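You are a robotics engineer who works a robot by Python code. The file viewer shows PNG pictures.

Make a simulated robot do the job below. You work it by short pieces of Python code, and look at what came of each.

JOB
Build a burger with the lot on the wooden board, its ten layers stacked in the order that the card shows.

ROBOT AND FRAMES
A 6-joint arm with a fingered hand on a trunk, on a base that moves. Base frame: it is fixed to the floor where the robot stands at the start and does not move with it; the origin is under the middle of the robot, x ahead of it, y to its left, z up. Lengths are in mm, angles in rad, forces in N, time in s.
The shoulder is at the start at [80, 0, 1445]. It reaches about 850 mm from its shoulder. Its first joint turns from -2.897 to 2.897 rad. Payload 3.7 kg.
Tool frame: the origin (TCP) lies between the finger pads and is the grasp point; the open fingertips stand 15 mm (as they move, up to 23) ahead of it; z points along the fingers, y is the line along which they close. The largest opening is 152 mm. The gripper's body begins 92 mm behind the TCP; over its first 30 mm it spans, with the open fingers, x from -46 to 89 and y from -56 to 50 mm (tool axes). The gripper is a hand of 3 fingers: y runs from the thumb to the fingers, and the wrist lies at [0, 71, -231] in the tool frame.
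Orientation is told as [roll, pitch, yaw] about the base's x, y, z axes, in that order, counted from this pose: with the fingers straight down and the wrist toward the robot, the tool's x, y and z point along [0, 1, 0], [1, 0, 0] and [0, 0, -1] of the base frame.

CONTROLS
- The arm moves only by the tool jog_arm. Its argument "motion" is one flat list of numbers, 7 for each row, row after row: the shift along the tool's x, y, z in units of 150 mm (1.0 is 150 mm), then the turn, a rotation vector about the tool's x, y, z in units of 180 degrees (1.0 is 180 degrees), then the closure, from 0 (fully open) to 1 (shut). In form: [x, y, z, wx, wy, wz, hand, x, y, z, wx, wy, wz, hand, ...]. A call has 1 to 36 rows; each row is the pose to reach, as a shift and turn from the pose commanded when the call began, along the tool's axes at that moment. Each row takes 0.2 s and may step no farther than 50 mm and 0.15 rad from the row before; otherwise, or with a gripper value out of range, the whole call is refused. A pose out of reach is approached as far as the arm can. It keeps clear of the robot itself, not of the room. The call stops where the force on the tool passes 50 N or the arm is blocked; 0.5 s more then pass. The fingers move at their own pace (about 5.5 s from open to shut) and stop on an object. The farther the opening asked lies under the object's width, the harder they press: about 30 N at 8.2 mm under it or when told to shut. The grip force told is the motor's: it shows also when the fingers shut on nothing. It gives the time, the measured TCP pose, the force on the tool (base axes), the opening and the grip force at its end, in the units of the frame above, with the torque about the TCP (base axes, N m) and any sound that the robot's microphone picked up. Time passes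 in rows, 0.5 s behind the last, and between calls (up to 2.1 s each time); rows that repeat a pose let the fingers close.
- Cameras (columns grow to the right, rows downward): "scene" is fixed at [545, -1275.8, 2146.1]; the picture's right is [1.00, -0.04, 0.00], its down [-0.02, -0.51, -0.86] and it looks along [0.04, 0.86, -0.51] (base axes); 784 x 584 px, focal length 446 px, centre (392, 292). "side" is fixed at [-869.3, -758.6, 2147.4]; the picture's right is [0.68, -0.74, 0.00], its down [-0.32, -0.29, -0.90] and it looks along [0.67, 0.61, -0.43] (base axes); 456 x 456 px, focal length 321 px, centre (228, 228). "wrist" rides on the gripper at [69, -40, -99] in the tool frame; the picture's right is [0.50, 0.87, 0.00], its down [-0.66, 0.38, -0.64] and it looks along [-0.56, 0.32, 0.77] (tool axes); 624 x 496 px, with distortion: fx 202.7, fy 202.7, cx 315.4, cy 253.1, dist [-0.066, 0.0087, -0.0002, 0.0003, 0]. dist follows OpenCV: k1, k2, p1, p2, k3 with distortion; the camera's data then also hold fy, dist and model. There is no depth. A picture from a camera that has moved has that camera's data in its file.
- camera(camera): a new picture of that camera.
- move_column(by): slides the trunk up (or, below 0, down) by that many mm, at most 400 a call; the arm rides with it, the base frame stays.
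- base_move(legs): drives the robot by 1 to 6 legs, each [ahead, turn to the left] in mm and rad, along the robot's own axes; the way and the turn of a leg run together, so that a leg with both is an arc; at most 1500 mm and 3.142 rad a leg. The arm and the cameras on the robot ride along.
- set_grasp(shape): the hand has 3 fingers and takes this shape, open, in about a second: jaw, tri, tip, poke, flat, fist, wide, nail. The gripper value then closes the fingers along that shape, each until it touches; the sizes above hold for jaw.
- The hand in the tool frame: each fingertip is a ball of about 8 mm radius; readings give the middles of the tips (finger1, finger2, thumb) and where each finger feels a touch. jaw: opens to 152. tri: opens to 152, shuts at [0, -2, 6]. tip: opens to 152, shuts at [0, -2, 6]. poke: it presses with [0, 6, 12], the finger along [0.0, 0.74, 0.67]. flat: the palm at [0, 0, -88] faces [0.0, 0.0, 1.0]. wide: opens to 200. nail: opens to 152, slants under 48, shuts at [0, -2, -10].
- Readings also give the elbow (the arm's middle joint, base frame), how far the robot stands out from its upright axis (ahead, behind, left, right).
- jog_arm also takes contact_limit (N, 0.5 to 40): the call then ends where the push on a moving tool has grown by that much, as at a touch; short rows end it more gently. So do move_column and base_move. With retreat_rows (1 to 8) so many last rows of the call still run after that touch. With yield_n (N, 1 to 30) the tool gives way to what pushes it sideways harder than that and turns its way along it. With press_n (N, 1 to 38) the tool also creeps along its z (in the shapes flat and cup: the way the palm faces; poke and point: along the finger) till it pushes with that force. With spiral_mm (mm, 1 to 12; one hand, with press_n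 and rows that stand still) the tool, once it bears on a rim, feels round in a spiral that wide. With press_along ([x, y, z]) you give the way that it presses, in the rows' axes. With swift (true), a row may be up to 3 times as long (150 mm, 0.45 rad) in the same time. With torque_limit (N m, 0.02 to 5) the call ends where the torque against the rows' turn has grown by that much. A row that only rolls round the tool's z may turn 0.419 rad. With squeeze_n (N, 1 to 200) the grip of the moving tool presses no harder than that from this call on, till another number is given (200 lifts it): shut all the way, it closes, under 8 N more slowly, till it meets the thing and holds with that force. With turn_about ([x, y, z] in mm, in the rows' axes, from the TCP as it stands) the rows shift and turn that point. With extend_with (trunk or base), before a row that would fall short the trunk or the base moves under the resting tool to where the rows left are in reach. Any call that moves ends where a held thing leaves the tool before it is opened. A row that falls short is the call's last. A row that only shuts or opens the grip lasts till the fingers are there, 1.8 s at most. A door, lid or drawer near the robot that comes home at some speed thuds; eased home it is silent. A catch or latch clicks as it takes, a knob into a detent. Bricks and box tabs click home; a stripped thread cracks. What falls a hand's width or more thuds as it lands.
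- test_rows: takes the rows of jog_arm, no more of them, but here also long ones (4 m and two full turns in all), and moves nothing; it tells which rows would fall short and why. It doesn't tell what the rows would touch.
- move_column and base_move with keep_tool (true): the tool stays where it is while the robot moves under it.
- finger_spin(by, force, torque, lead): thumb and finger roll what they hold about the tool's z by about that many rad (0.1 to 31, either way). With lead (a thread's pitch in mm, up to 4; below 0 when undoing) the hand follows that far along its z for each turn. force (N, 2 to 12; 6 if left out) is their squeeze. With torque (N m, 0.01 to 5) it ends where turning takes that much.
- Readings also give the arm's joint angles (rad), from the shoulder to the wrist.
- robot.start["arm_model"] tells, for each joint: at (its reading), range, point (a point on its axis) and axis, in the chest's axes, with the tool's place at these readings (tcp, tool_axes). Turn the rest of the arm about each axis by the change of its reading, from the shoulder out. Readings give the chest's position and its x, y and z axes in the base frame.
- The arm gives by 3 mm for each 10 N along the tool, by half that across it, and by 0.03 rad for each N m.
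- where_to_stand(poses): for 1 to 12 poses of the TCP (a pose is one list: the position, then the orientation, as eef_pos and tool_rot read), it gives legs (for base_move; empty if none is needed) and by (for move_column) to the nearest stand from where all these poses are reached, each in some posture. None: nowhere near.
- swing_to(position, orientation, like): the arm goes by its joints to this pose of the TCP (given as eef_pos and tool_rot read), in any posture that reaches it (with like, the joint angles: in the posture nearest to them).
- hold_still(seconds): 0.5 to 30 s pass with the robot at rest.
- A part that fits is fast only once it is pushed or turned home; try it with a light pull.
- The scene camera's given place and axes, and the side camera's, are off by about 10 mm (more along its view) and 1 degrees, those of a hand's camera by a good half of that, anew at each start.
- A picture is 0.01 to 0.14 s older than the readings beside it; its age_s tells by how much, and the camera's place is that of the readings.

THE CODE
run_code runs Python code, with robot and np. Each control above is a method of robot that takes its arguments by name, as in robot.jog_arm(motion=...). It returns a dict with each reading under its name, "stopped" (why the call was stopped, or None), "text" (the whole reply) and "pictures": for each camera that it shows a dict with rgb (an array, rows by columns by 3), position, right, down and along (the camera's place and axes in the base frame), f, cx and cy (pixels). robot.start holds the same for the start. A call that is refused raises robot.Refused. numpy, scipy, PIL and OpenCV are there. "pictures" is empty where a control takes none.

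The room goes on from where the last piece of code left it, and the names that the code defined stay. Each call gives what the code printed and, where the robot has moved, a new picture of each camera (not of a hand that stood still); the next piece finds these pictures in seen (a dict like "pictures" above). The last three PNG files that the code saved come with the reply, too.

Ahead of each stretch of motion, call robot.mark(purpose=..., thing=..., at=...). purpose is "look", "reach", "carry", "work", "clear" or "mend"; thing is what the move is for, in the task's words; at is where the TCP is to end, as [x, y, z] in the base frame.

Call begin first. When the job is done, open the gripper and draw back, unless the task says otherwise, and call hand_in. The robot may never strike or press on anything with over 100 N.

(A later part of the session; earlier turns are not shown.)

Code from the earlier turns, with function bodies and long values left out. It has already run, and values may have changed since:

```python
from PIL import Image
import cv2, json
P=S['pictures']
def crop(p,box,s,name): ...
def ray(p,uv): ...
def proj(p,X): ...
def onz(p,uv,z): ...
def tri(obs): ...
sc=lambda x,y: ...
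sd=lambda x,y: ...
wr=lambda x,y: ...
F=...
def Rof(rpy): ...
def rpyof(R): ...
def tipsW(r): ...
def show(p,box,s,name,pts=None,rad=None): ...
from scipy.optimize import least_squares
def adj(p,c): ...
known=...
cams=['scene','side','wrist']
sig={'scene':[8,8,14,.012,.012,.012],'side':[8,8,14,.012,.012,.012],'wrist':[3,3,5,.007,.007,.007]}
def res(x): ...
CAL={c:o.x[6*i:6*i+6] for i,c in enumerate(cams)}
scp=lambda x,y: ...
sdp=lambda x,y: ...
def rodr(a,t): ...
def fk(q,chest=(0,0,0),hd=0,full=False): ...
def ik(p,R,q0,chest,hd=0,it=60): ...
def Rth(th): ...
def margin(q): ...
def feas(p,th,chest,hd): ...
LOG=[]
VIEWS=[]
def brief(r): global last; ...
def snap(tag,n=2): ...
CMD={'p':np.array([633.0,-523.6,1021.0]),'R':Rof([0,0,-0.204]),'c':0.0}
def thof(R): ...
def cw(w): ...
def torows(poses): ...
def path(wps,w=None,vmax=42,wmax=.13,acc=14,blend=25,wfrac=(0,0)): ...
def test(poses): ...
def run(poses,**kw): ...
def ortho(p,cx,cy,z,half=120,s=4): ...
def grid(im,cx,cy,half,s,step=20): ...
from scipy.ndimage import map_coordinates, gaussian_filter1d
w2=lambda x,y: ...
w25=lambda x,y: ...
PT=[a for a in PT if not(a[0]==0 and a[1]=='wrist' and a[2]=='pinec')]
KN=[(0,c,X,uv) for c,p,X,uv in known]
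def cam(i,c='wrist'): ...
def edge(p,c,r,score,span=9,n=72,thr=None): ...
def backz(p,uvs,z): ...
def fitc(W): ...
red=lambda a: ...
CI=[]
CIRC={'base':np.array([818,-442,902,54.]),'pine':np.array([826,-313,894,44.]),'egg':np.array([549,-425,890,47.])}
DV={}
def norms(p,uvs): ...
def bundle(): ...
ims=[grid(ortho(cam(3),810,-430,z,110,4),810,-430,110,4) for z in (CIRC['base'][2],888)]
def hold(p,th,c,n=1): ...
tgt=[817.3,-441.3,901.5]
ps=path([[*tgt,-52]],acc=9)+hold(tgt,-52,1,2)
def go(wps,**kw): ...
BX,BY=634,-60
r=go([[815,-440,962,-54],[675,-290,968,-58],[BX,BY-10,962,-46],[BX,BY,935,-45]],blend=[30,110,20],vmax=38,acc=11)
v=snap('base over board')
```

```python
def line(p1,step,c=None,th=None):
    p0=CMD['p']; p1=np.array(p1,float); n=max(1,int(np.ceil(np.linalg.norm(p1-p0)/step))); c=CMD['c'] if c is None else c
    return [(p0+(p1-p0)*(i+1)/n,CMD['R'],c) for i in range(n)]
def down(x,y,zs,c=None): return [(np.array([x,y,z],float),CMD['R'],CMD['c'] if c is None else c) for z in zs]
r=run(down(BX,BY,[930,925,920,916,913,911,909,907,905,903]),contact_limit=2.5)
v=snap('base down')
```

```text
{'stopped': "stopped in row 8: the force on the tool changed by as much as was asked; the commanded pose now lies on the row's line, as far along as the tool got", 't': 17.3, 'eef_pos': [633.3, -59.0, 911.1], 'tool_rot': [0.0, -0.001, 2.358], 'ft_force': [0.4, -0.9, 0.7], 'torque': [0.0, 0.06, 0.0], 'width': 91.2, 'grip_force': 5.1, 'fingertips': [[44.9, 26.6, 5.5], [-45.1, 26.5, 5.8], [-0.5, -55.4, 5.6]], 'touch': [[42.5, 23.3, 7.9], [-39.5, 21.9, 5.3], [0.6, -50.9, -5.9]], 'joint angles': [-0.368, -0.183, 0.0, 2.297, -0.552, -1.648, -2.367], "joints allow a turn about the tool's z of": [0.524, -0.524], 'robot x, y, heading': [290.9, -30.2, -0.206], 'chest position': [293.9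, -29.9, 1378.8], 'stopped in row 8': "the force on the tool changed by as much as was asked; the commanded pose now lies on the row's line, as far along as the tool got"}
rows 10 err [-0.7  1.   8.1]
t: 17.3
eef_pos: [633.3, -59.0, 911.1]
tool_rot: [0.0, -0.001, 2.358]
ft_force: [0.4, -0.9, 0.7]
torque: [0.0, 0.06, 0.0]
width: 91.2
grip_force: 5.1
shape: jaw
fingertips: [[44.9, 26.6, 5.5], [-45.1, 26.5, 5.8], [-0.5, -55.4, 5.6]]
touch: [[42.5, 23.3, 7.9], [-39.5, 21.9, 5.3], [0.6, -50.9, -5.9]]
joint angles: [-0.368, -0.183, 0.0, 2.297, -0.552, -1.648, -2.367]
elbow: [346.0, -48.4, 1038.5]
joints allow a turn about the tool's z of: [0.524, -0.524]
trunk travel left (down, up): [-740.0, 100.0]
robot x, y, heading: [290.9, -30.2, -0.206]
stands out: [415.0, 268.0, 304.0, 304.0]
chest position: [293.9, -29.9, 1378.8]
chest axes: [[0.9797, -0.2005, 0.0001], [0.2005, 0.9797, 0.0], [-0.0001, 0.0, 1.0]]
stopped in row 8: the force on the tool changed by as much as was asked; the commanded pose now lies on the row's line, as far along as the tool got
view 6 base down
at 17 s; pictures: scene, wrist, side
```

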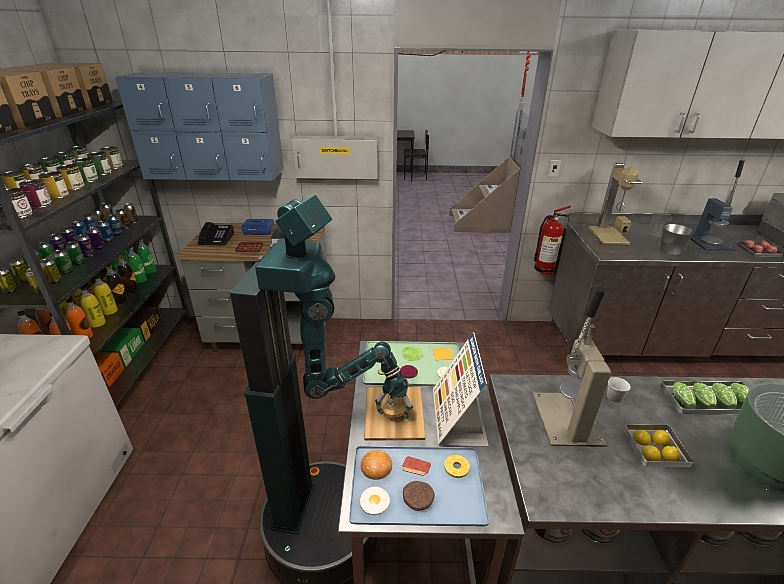

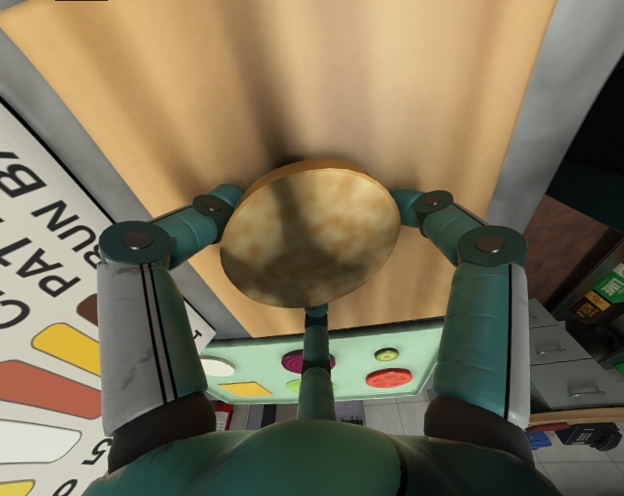

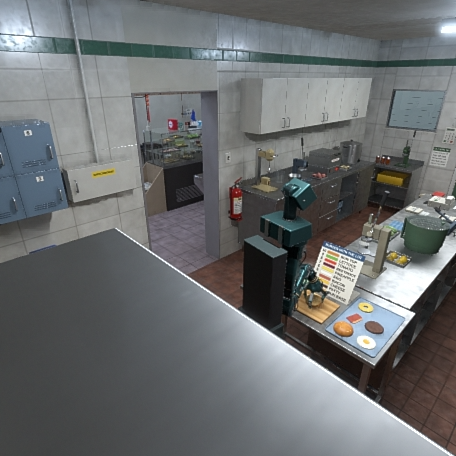

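```python
def brief(r):
    global last
    last=r; LOG.append({k:v for k,v in r.items() if k!='pictures'})
    skip=('pictures','text','chest axes','stands out','elbow','trunk travel left (down, up)','shape','robot x, y, heading')
    print({k:v for k,v in r.items() if k not in skip and not k.startswith('stopped in') and not k.startswith('joints allow')})
    return r
def run(poses,**kw):
    r=brief(robot.jog_arm(motion=torows(poses),**kw)); p,R,c=poses[-1]
    err=np.array(r['eef_pos'])-p; print('rows',len(poses),'err',err)
    if r['stopped'] or 'press_n' in kw or np.linalg.norm(err)>5: CMD.update(p=np.array(r['eef_pos']),R=R,c=c)
    else: CMD.update(p=np.array(p,float),R=R,c=c)
    return r
robot.mark(purpose='clear',thing='bun base',at=[BX,BY,955])
p=CMD['p']+[0,0,1]
r=run([(p,CMD['R'],cw(w)) for w in (97,103,110,120)])
v=snap('base released')
```

```text
{'stopped': None, 't': 19.6, 'eef_pos': [632.9, -59.9, 913.7], 'tool_rot': [0.0, 0.001, 2.358], 'ft_force': [-0.4, -0.3, -1.0], 'mean force': [0.06, 0.18, 0.03], 'torque': [-0.01, 0.01, 0.02], 'width': 117.3, 'grip_force': 0.1, 'fingertips': [[58.7, 33.8, 7.6], [-58.7, 34.1, 6.8], [0.4, -68.0, 6.4]], 'joint angles': [-0.368, -0.183, 0.0, 2.302, -0.552, -1.649, -2.367], 'chest position': [294.0, -30.0, 1378.9]}
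rows 4 err [-0.4 -0.9  1.6]
view 7 base released
at 20 s; pictures: scene, wrist, side
```

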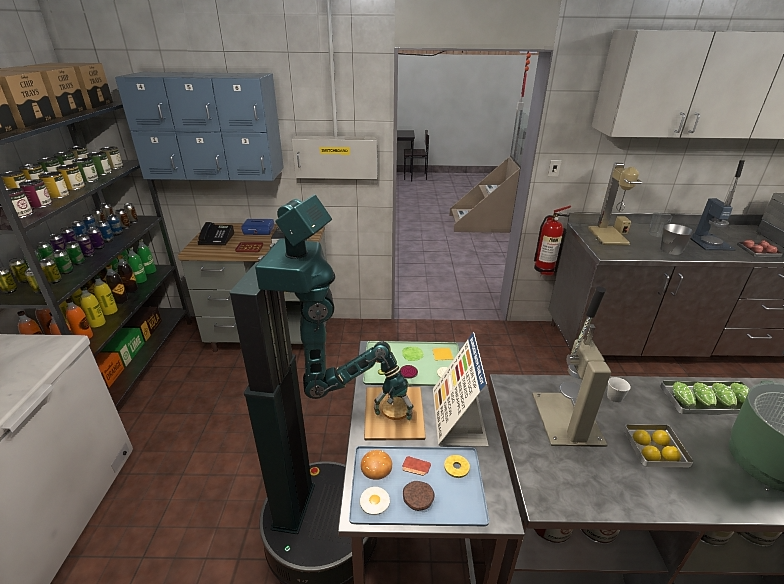

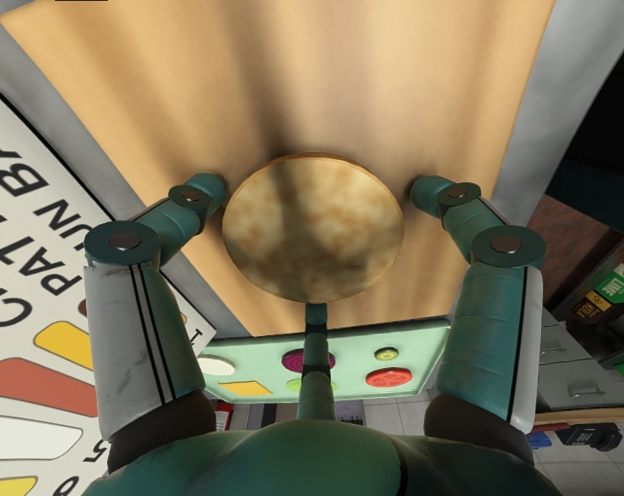

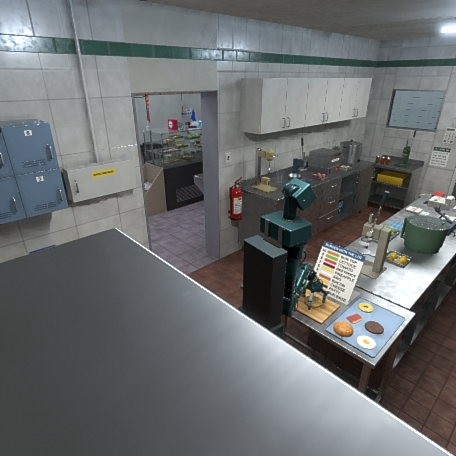

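```python
def fitz(p,e,r,z0):
    zs=np.array([z0-5,z0+5]); rs=[fitc(backz(p,e,z))[0][2] for z in zs]; z=np.interp(r,rs[::-1],zs[::-1]) if min(rs)<r<max(rs) else zs[0]+(r-rs[0])*10/(rs[1]-rs[0])
    return fitc(backz(p,e,z))[0],z
def ov(i,c,z,name,circles=(),half=80,s=5,cn='wrist',pts=()):
    im=grid(ortho(cam(i,cn),c[0],c[1],z,half,s),c[0],c[1],half,s)
    f=lambda x,y:(int(round((x-c[0]+half)*s)),int(round((c[1]+half-y)*s)))
    for x,y,r in circles: cv2.circle(im,f(x,y),int(r*s),(0,255,255),1)
    for q in pts: cv2.circle(im,f(q[0],q[1]),2,(0,0,255),-1)
    if name: Image.fromarray(im).save(name)
    return im
e=edge(cam(4),[817,-442,903],53,red); print('base gripped',fitc(backz(cam(4),e,903)),fitz(cam(4),e,52.9,903))
ov(7,(634,-60),916.5,'a.png',[(634,-60,53)])
dark=lambda a:-a[...,2]
for i,cn in [(0,'scene'),(1,'wrist'),(2,'wrist'),(3,'wrist')]:
    e=edge(cam(i,cn),[686,-417,893],49,dark); print('patty',i,fitc(backz(cam(i,cn),e,893)))
Image.fromarray(np.hstack([ov(i,(686,-417),897,None,[(686,-417,48)],s=3.5) for i in (2,3,4)])).save('b.png')
Image.fromarray(np.hstack([ov(i,(720,230),890,None,half=220,s=1.8,cn=cn) for i,cn in ((5,'wrist'),(0,'scene'))])).save('c.png')
```

```text
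base gripped (array([ 816.67, -442.82,   53.03]), np.float64(0.28331346872261065)) (array([ 816.6, -443. ,   52.9]), np.float64(903.2350991937225))
patty 0 (array([ 685.79, -416.17,   50.75]), np.float64(0.7025716281675543))
patty 1 (array([ 686.38, -414.82,   49.96]), np.float64(0.5274383716648323))
patty 2 (array([ 685.55, -414.07,   50.14]), np.float64(0.5897561190690084))
patty 3 (array([ 688.82, -415.35,   52.18]), np.float64(1.3560036660579726))
at 20 s; pictures: a.png, b.png, c.png
```

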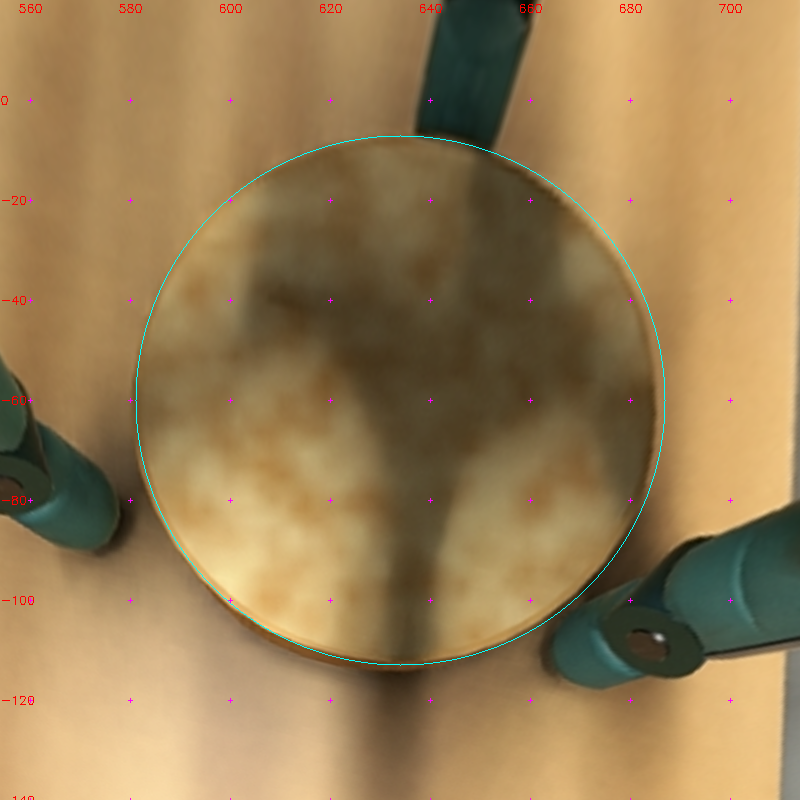

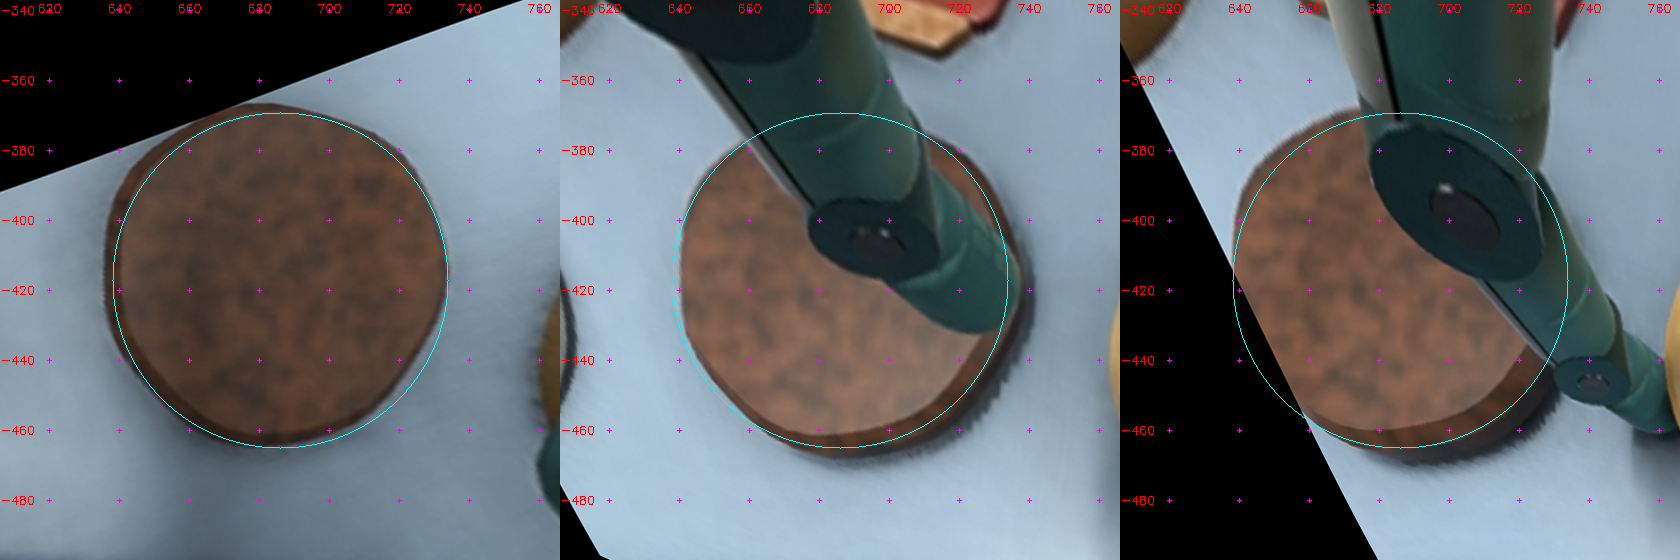

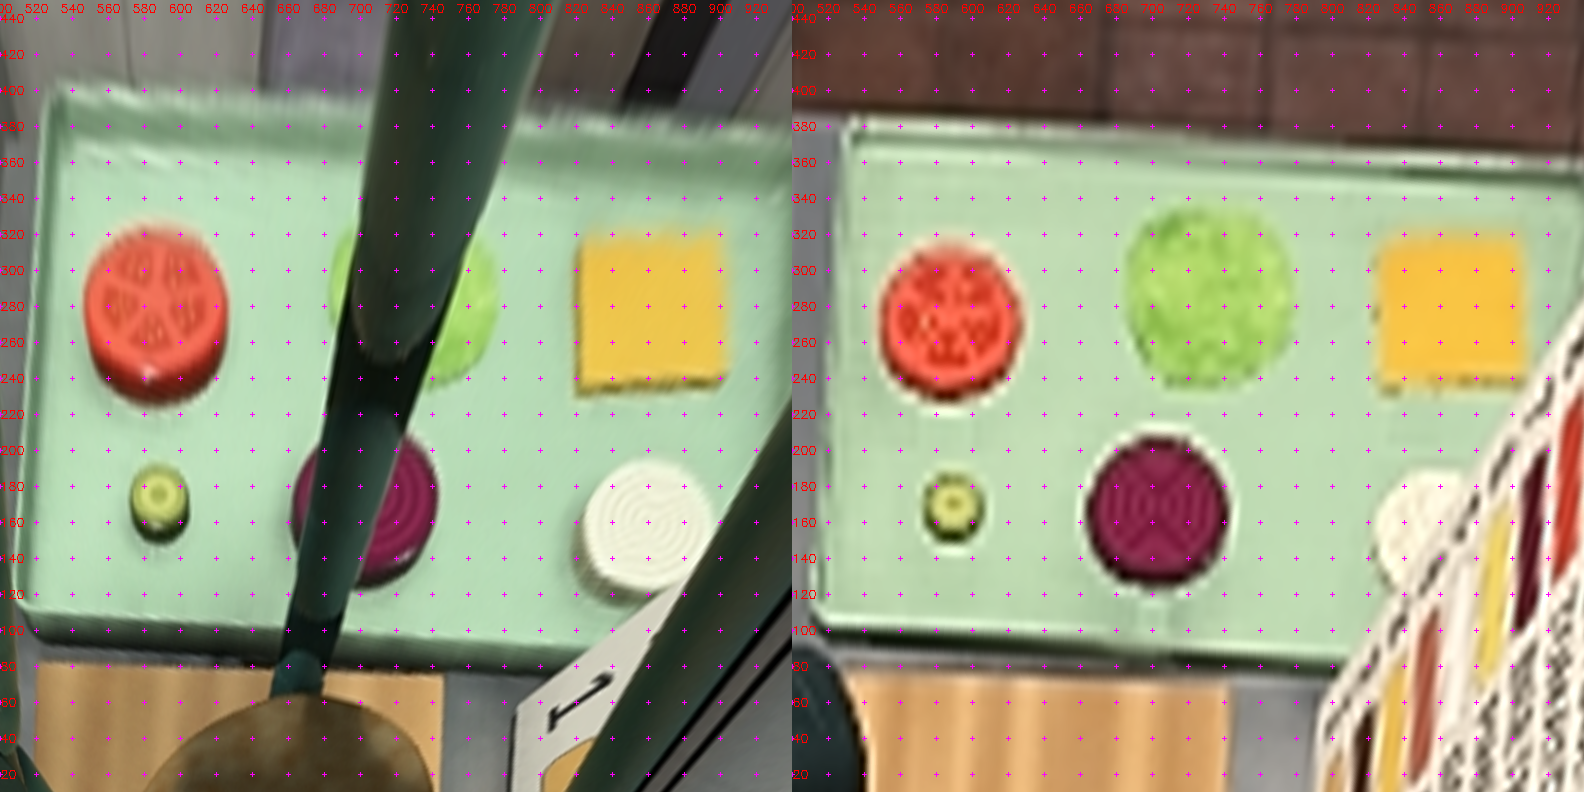

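```python
BX,BY=633.5,-60
robot.mark(purpose='reach',thing='patty',at=[686,-415,898])
r=go([[633,-62,965,-45],[680,-390,965,-74],[686,-415,940,-75],[686,-415,918,-75]],blend=[25,50,12],w=118)
v=snap('over patty'); i=len(VIEWS)-1
e=edge(cam(i),[686,-415,894],49,dark); print('patty',fitc(backz(cam(i),e,894)))
ov(i,(686,-415),896,'a.png',[(686,-415,50)],pts=tipsW(r))
ov(i,(690,-305),888,'b.png');
```

```text
{'stopped': None, 't': 22.8, 'eef_pos': [686.8, -417.6, 919.5], 'tool_rot': [-0.002, -0.001, 1.832], 'ft_force': [-0.2, 0.2, -0.7], 'torque': [-0.02, 0.0, -0.01], 'width': 119.9, 'grip_force': 0.1, 'fingertips': [[57.9, 33.9, 5.8], [-58.7, 34.1, 6.8], [0.1, -67.1, 5.3]], 'joint angles': [0.597, 0.412, 0.0, 1.557, -0.325, -1.351, -2.66], 'chest position': [294.0, -29.8, 1378.9]}
rows 14 err [ 0.8 -2.6  1.5]
view 8 over patty
patty (array([ 684.9 , -414.14,   49.44]), np.float64(0.5191177787426184))
at 23 s; pictures: scene, wrist, side, a.png, b.png
```

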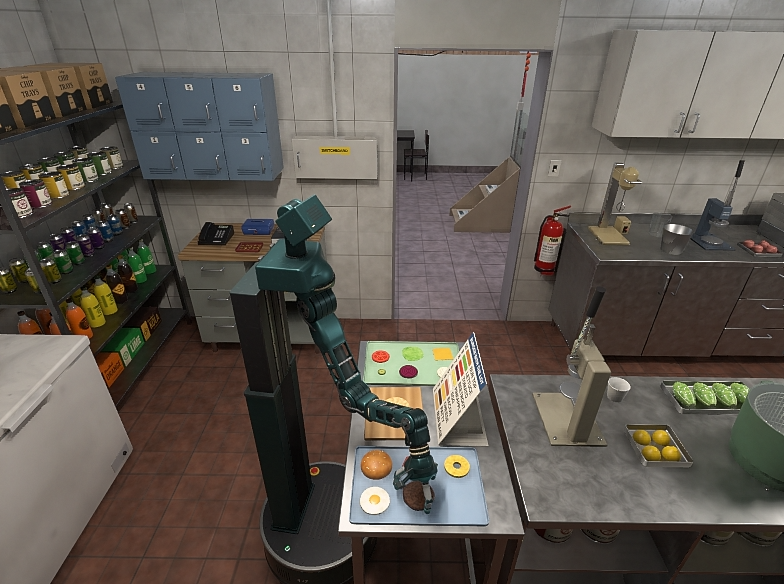

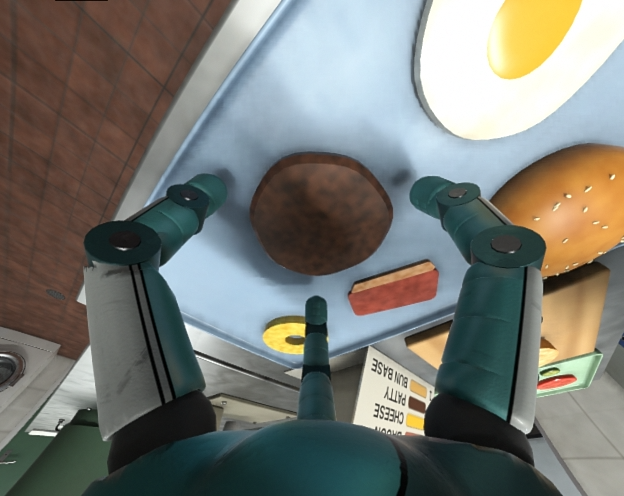

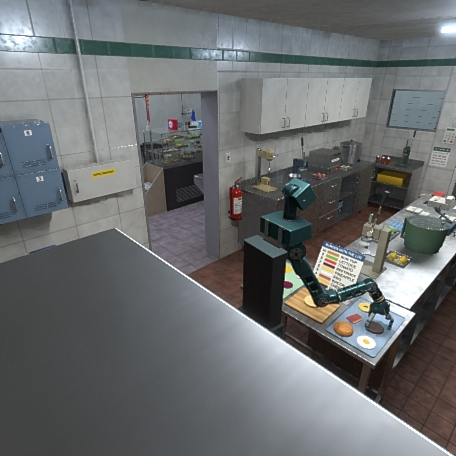

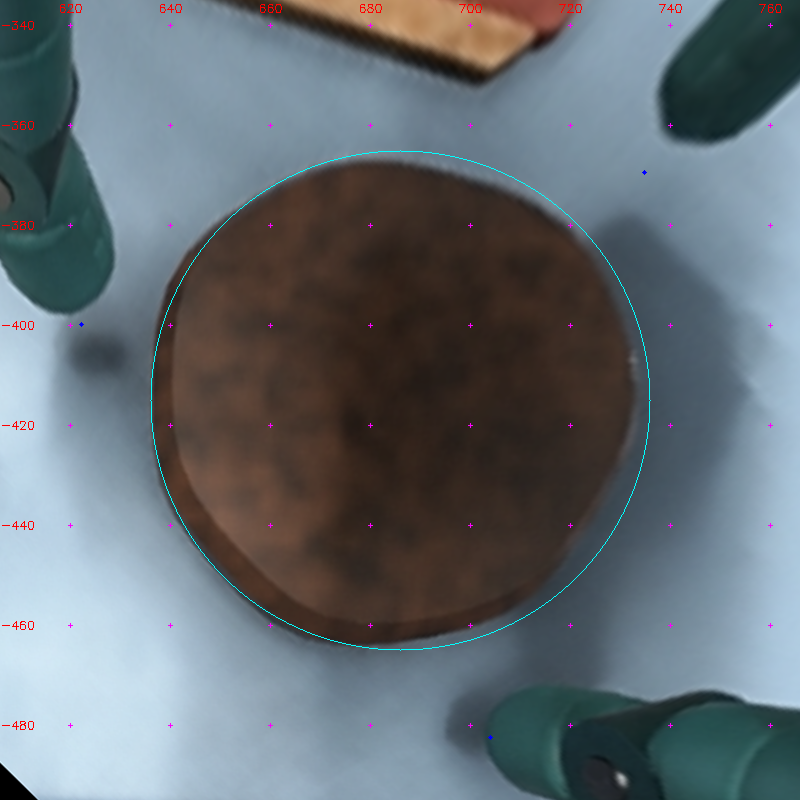

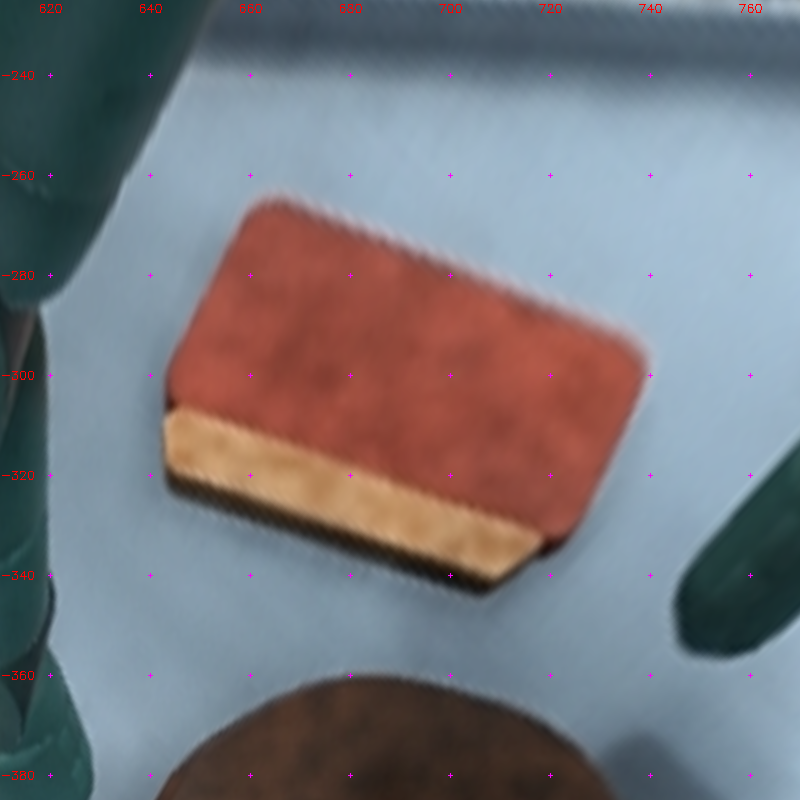

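```python
CMD['p']=CMD['p']+np.array([0.3,-1.6,1.4])
ps=down(685.5,-414,[914,909,905,902,900,898.5,897,895.5,894])
ps+=down(685.5,-414,[895])+down(685.5,-414,[895,895],c=1)
r=run(ps,contact_limit=2.5,retreat_rows=3,squeeze_n=4)
v=snap('grip patty')
```

```text
{'stopped': None, 't': 26.7, 'eef_pos': [685.7, -413.8, 900.5], 'tool_rot': [-0.002, 0.0, 1.832], 'ft_force': [-0.5, 0.1, 0.4], 'torque': [0.0, -0.01, 0.01], 'width': 95.3, 'grip_force': 3.6, 'fingertips': [[47.0, 26.9, 6.6], [-47.3, 27.9, 6.4], [0.3, -56.5, 4.7]], 'touch': [[42.1, 23.3, 6.3], [-42.6, 22.9, 7.0], [-0.3, -51.4, 6.4]], 'joint angles': [0.592, 0.387, 0.0, 1.522, -0.333, -1.293, -2.635], 'a touch in row 8; it went on from row 10': '', 'chest position': [294.0, -30.0, 1378.8]}
rows 12 err [0.2 0.2 5.5]
view 9 grip patty
at 27 s; pictures: scene, wrist, side
```

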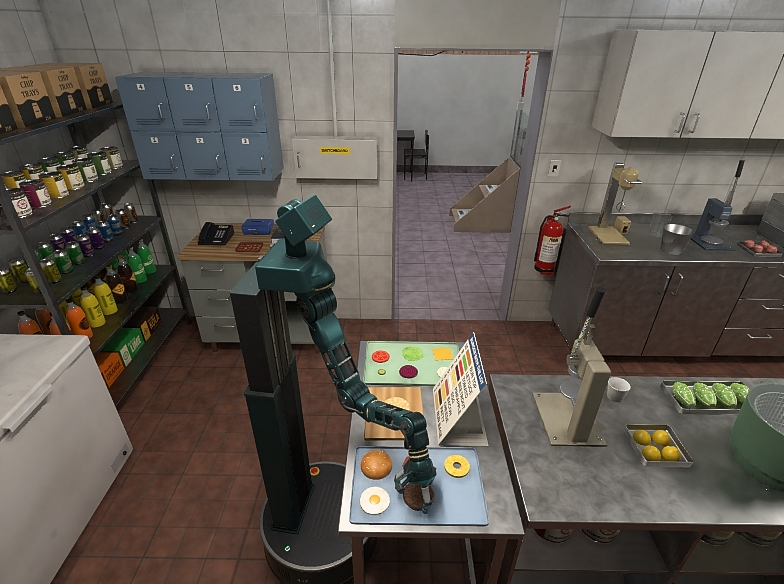

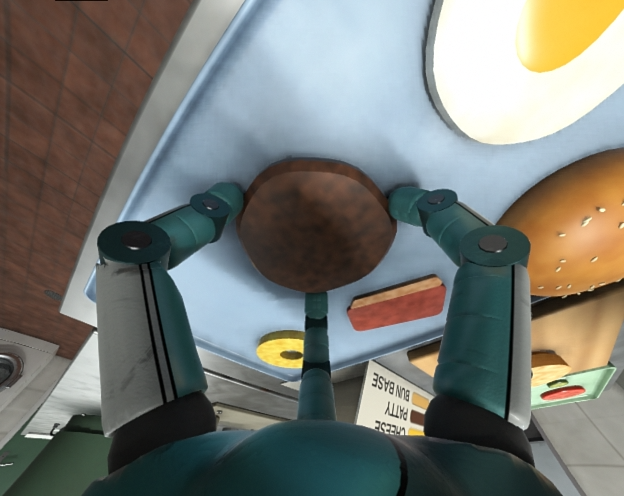

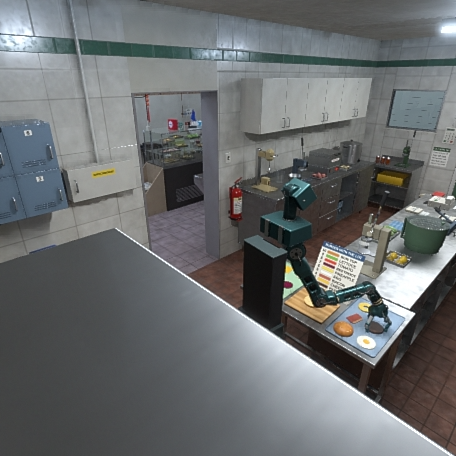

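```python
robot.mark(purpose='carry',thing='patty',at=[BX,BY,933])
r=go([[685,-412,960,-74],[BX,BY-15,966,-47],[BX,BY,944,-45]],blend=[30,18],vmax=36,acc=10,squeeze_n=5)
v=snap('patty over stack'); i=len(VIEWS)-1
z=r['eef_pos'][2]-6
ov(i,(BX,BY),z,'a.png',[(BX,BY,49.4)],pts=tipsW(r));
```

```text
{'stopped': None, 't': 30.4, 'eef_pos': [631.3, -58.6, 942.5], 'tool_rot': [0.001, 0.002, 2.362], 'ft_force': [-0.1, 0.4, -1.2], 'torque': [-0.01, 0.03, -0.04], 'width': 93.8, 'grip_force': 4.9, 'fingertips': [[45.8, 27.5, 6.1], [-46.6, 26.6, 6.9], [0.3, -56.5, 4.7]], 'touch': [[40.8, 23.4, 6.3], [-41.7, 23.6, 5.6], [0.2, -50.4, 6.9]], 'joint angles': [-0.374, -0.141, 0.0, 2.389, -0.564, -1.761, -2.438], 'chest position': [294.1, -29.9, 1378.9]}
rows 16 err [-2.2  1.4 -1.5]
view 10 patty over stack
at 30 s; pictures: scene, wrist, side, a.png
```

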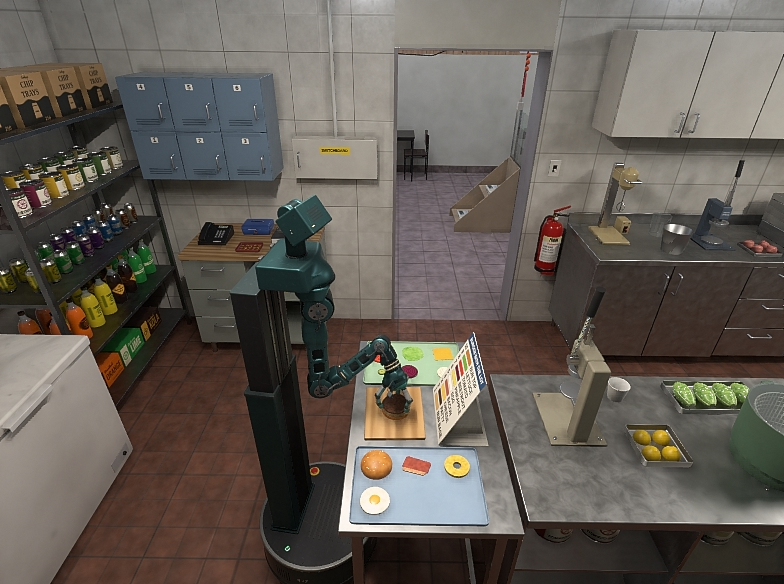

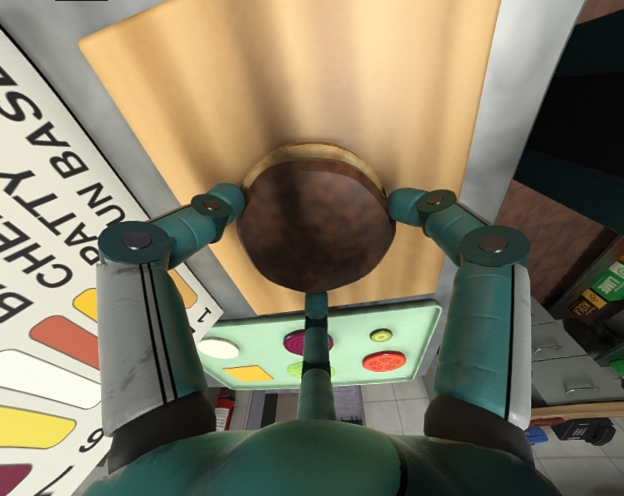

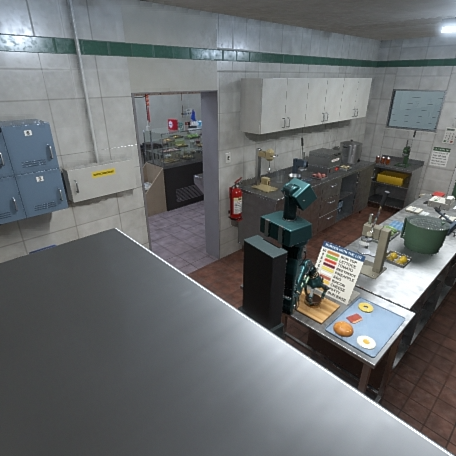

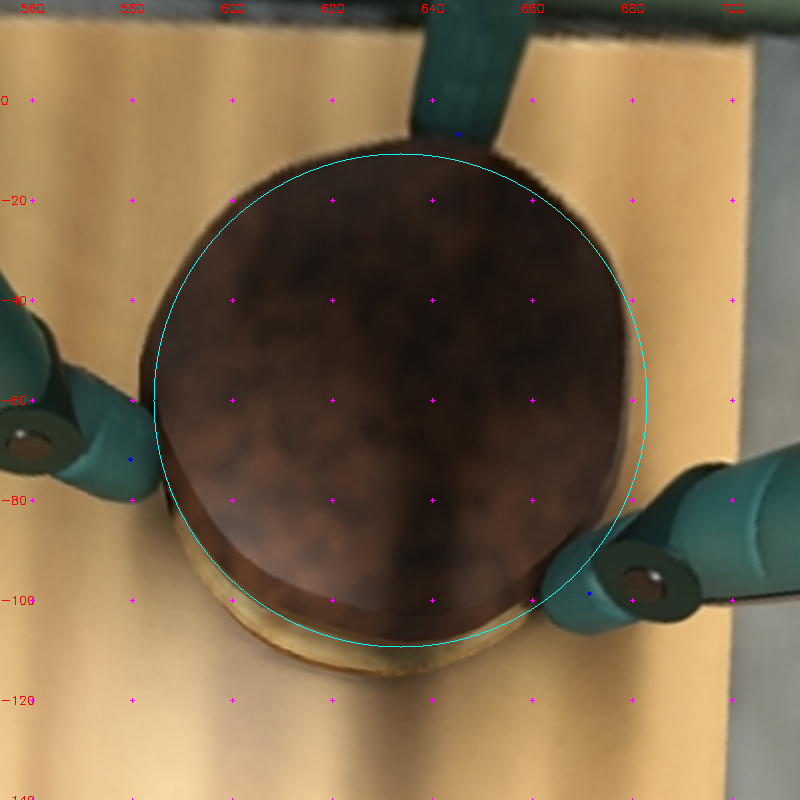

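```python
def sync(k=.7): CMD['p']=CMD['p']+k*(np.array(last['eef_pos'])-CMD['p'])
def setdown(x,y,zexp,ws,lim=2.0,under=5,up=0.5):
    sync(); z0=CMD['p'][2]; zs=[]; z=z0
    while z>zexp-under:
        z-= 4 if z-zexp>7 else (2.5 if z-zexp>3 else 1.5); zs.append(z)
    ps=down(x,y,zs)
    for w in ws: ps+=down(x,y,[zs[-1]+up],c=cw(w))
    return run(ps,contact_limit=lim,retreat_rows=len(ws))
r=setdown(BX,BY,932.5,[104,116])
v=snap('patty released'); i=len(VIEWS)-1
ov(i,(BX,BY),926.3,'a.png',[(BX,BY,49.4)],pts=tipsW(r));
Image.fromarray(np.hstack([ov(j,(865,275),888,None,half=110,s=3,cn=cn) for j,cn in ((10,'wrist'),(0,'scene'))])).save('c.png')
```

```text
{'stopped': None, 't': 34.1, 'eef_pos': [635.4, -60.1, 932.8], 'tool_rot': [0.001, 0.0, 2.362], 'ft_force': [0.2, 0.2, 0.5], 'torque': [-0.02, -0.02, 0.01], 'width': 113.4, 'grip_force': 0.0, 'fingertips': [[56.9, 33.1, 6.8], [-57.3, 32.9, 7.4], [0.1, -66.4, 5.9]], 'joint angles': [-0.367, -0.152, 0.0, 2.353, -0.555, -1.719, -2.417], 'a touch in row 7; it went on from row 9': '', 'chest position': [294.0, -29.9, 1378.9]}
rows 10 err [ 1.9  -0.1   5.85]
view 11 patty released
at 34 s; pictures: scene, wrist, side, a.png, c.png
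```

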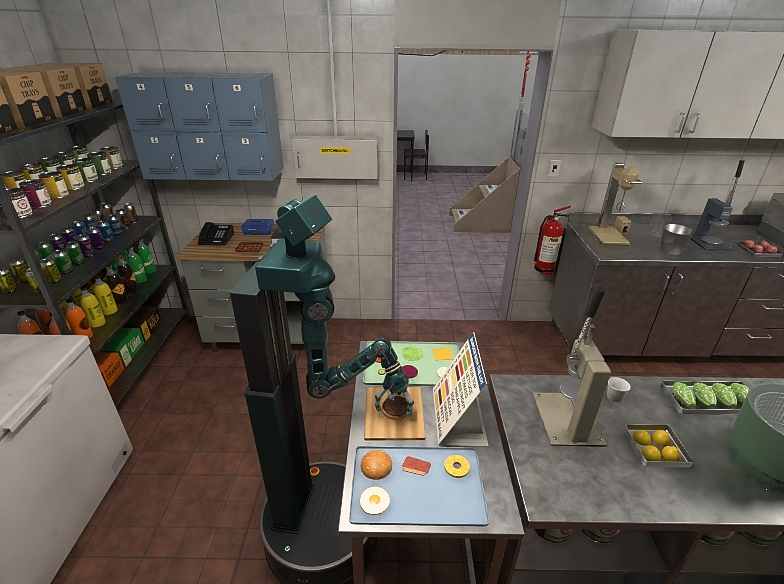

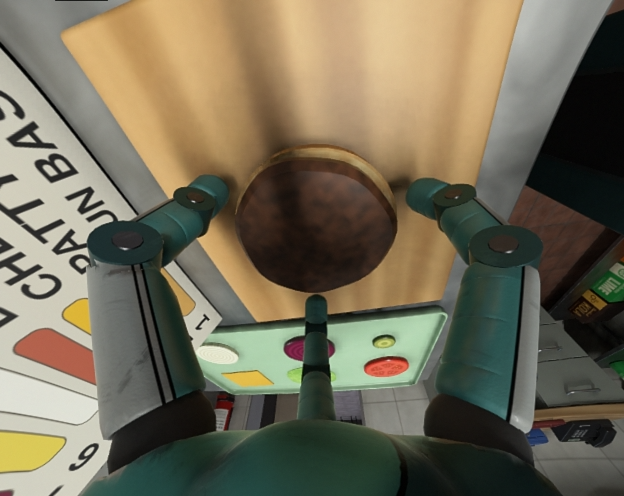

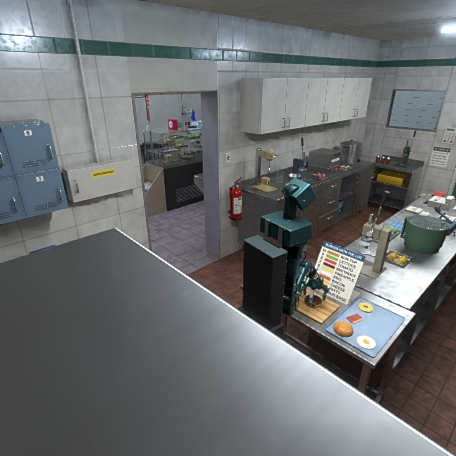

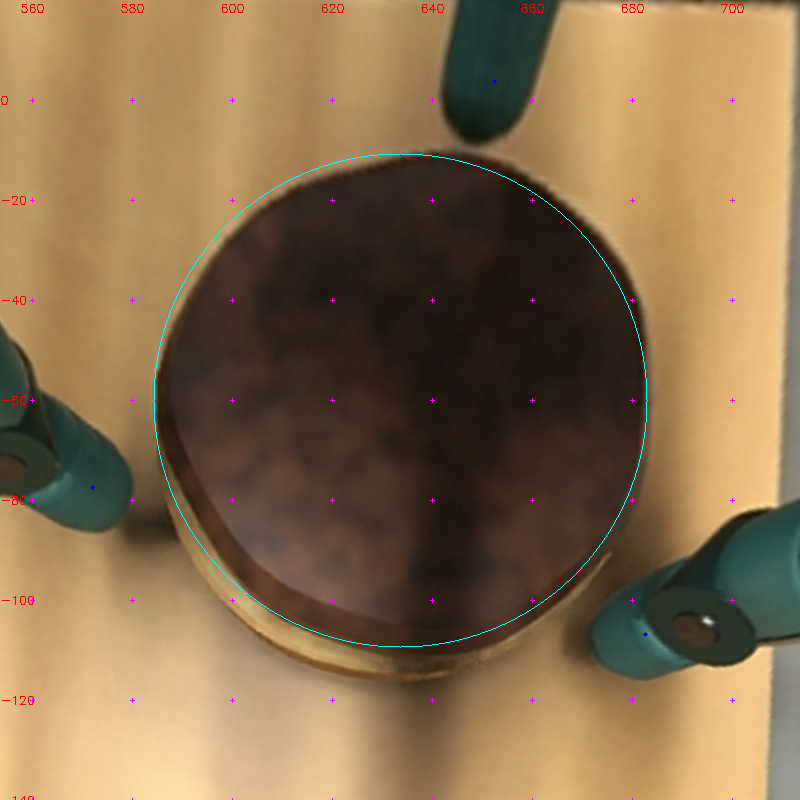

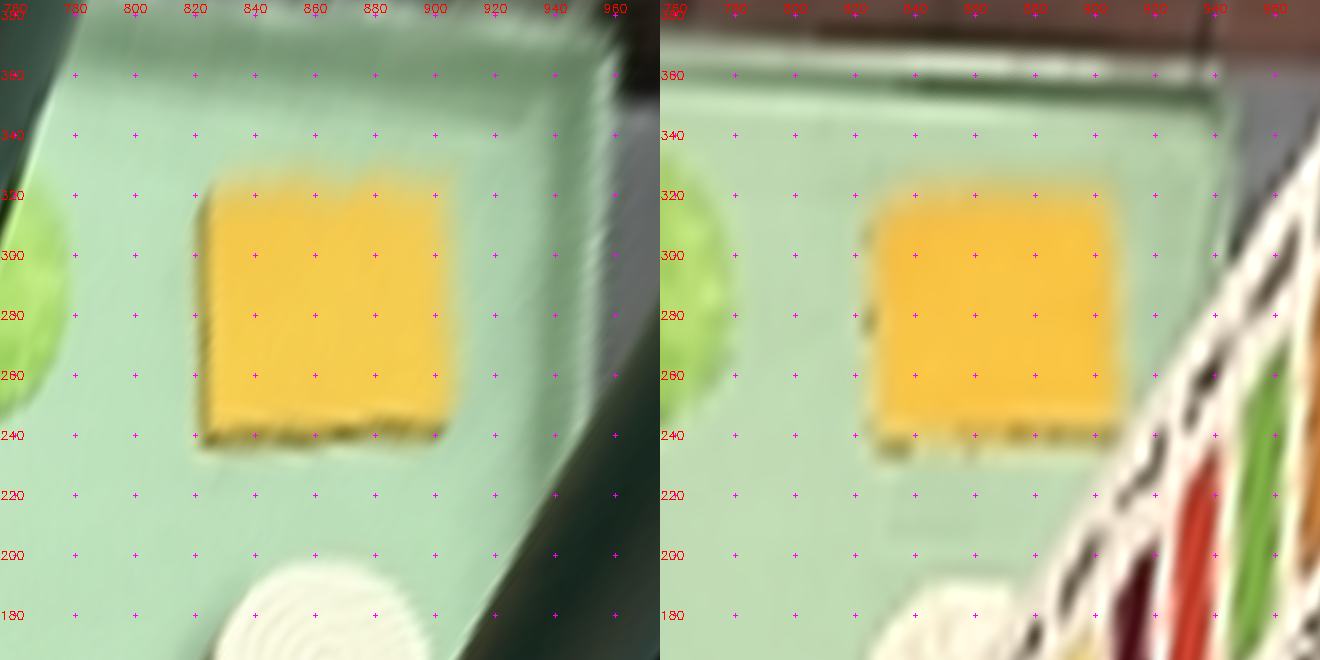

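```python
robot.mark(purpose='reach',thing='cheese',at=[860,287,899])
r=go([[635,-58,968,-44],[690,150,968,-5],[850,279,960,16],[860,287,940,17],[860,287,916,17]],blend=[20,110,25,10],w=112)
v=snap('over cheese',3); i=len(VIEWS)-1
ov(i,(866,281),888,'a.png',pts=tipsW(r),half=85,s=6)
show(cam(i),(160,130,470,350),4,'b.png',tipsW(r),8)
```

```text
{'stopped': None, 't': 38.4, 'eef_pos': [858.0, 287.7, 916.1], 'tool_rot': [0.001, 0.002, -2.842], 'ft_force': [-0.6, -0.2, 0.3], 'torque': [-0.01, -0.01, 0.02], 'width': 114.8, 'grip_force': 0.0, 'fingertips': [[55.7, 31.6, 6.7], [-55.7, 31.8, 6.8], [-0.3, -64.1, 5.6]], 'joint angles': [-0.843, 0.749, 0.0, 0.93, -0.255, -1.026, -2.742], 'chest position': [294.4, -29.7, 1378.9]}
rows 18 err [-2.   0.7  0.1]
view 12 over cheese
at 38 s; pictures: scene, wrist, side, a.png, b.png
```

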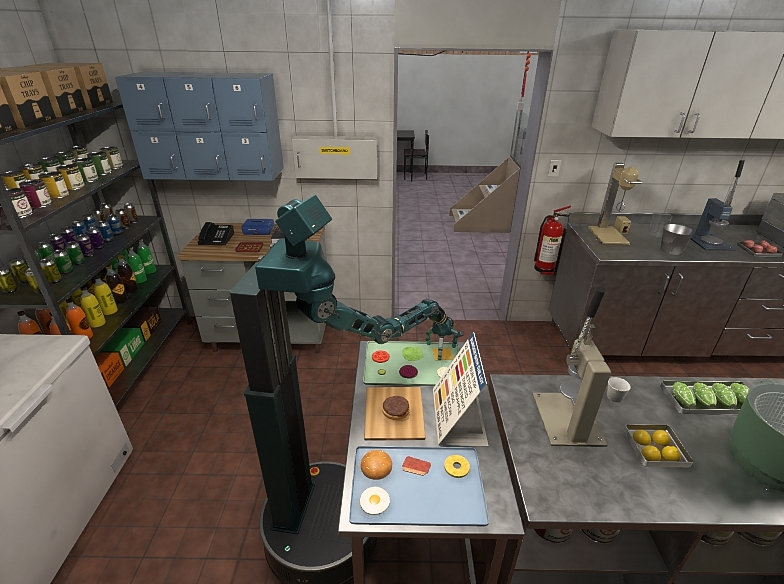

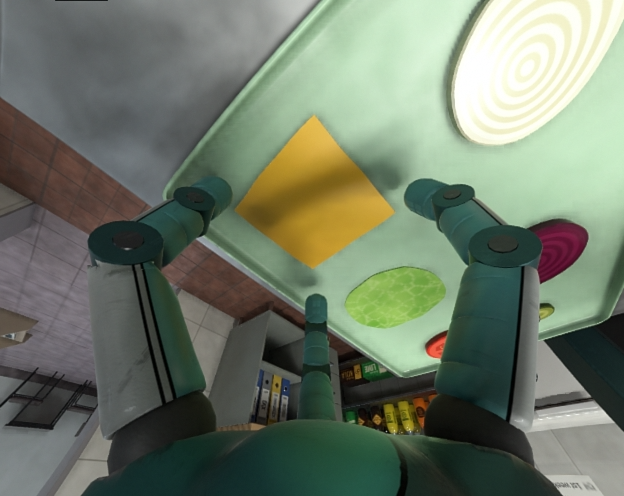

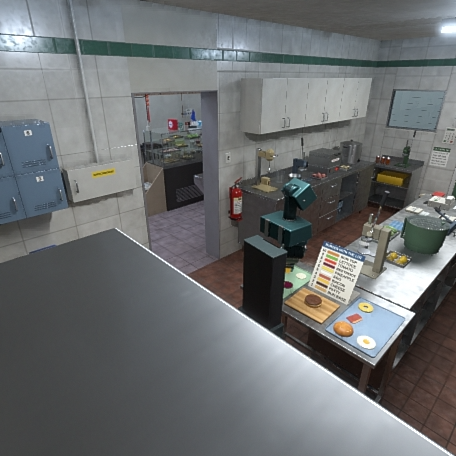

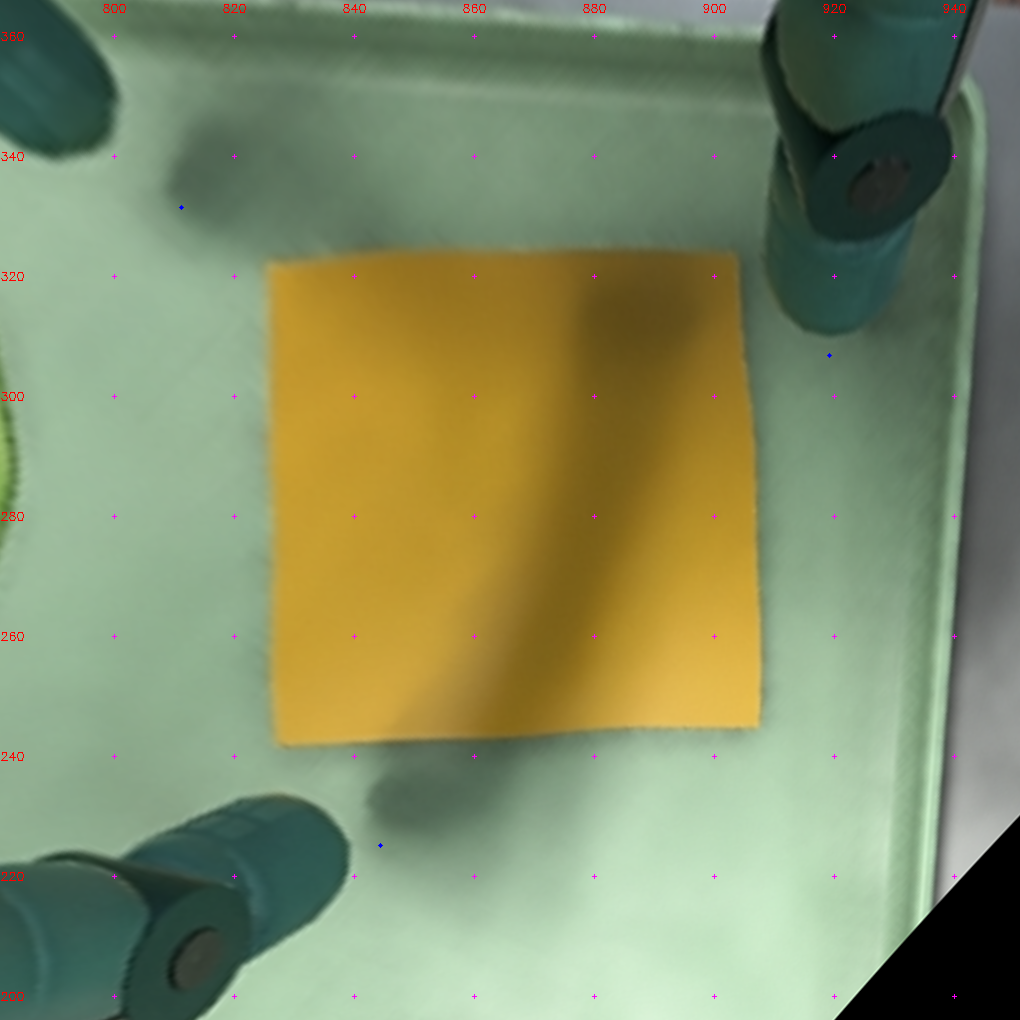

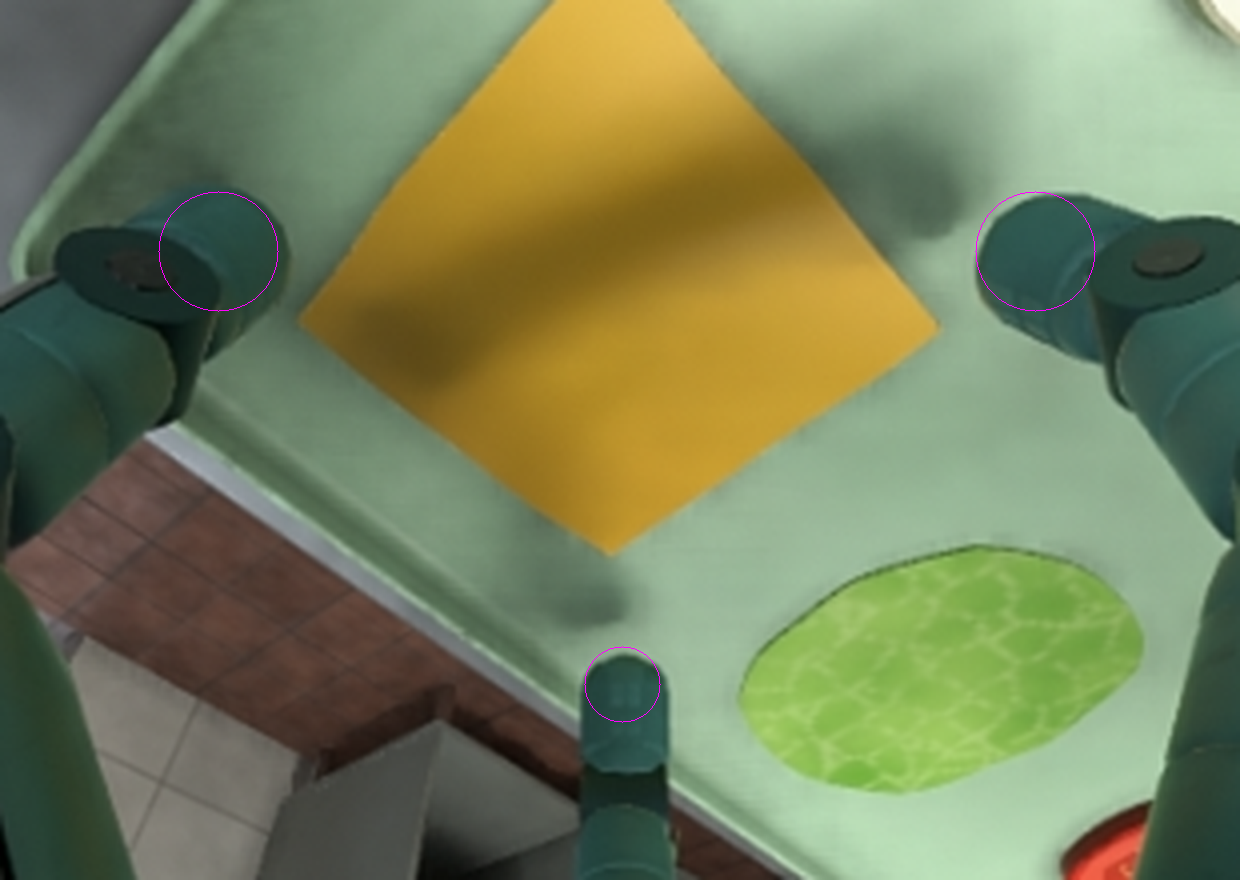

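```python
def pickdown(x,y,cs,sq,zexp=899,up=0.3,lim=2.5):
    sync(); z=CMD['p'][2]; zs=[]
    while z>zexp-5:
        z-= 5 if z-zexp>8 else (2.5 if z-zexp>3 else 1.5); zs.append(z)
    ps=down(x,y,zs)
    for c in cs: ps+=down(x,y,[zs[-1]+up],c=c)
    r=run(ps,contact_limit=lim,retreat_rows=len(cs),squeeze_n=sq); CMD['p']=np.array([x,y,r['eef_pos'][2]]); sync(.5); return r
r=pickdown(859.8,289.4,[cw(98),cw(88),cw(88)],3,up=0)
v=snap('grip cheese',3); i=len(VIEWS)-1
ov(i,(866,281),888,'a.png',pts=tipsW(r),half=85,s=6)
show(cam(i),(160,110,470,350),4,'b.png')
```

```text
{'stopped': None, 't': 42.2, 'eef_pos': [859.4, 288.4, 899.3], 'tool_rot': [0.003, 0.002, -2.842], 'ft_force': [-0.5, -0.5, 1.3], 'torque': [0.05, -0.02, 0.0], 'width': 88.9, 'grip_force': 0.1, 'fingertips': [[45.8, 26.1, 6.0], [-44.8, 26.5, 6.0], [-0.6, -53.1, 6.0]], 'joint angles': [-0.843, 0.766, 0.0, 0.833, -0.271, -0.948, -2.716], 'a touch in row 7; it went on from row 10': '', 'chest position': [294.2, -29.8, 1378.8]}
rows 12 err [-0.4  -1.    5.73]
view 13 grip cheese
at 42 s; pictures: scene, wrist, side, a.png, b.png
```

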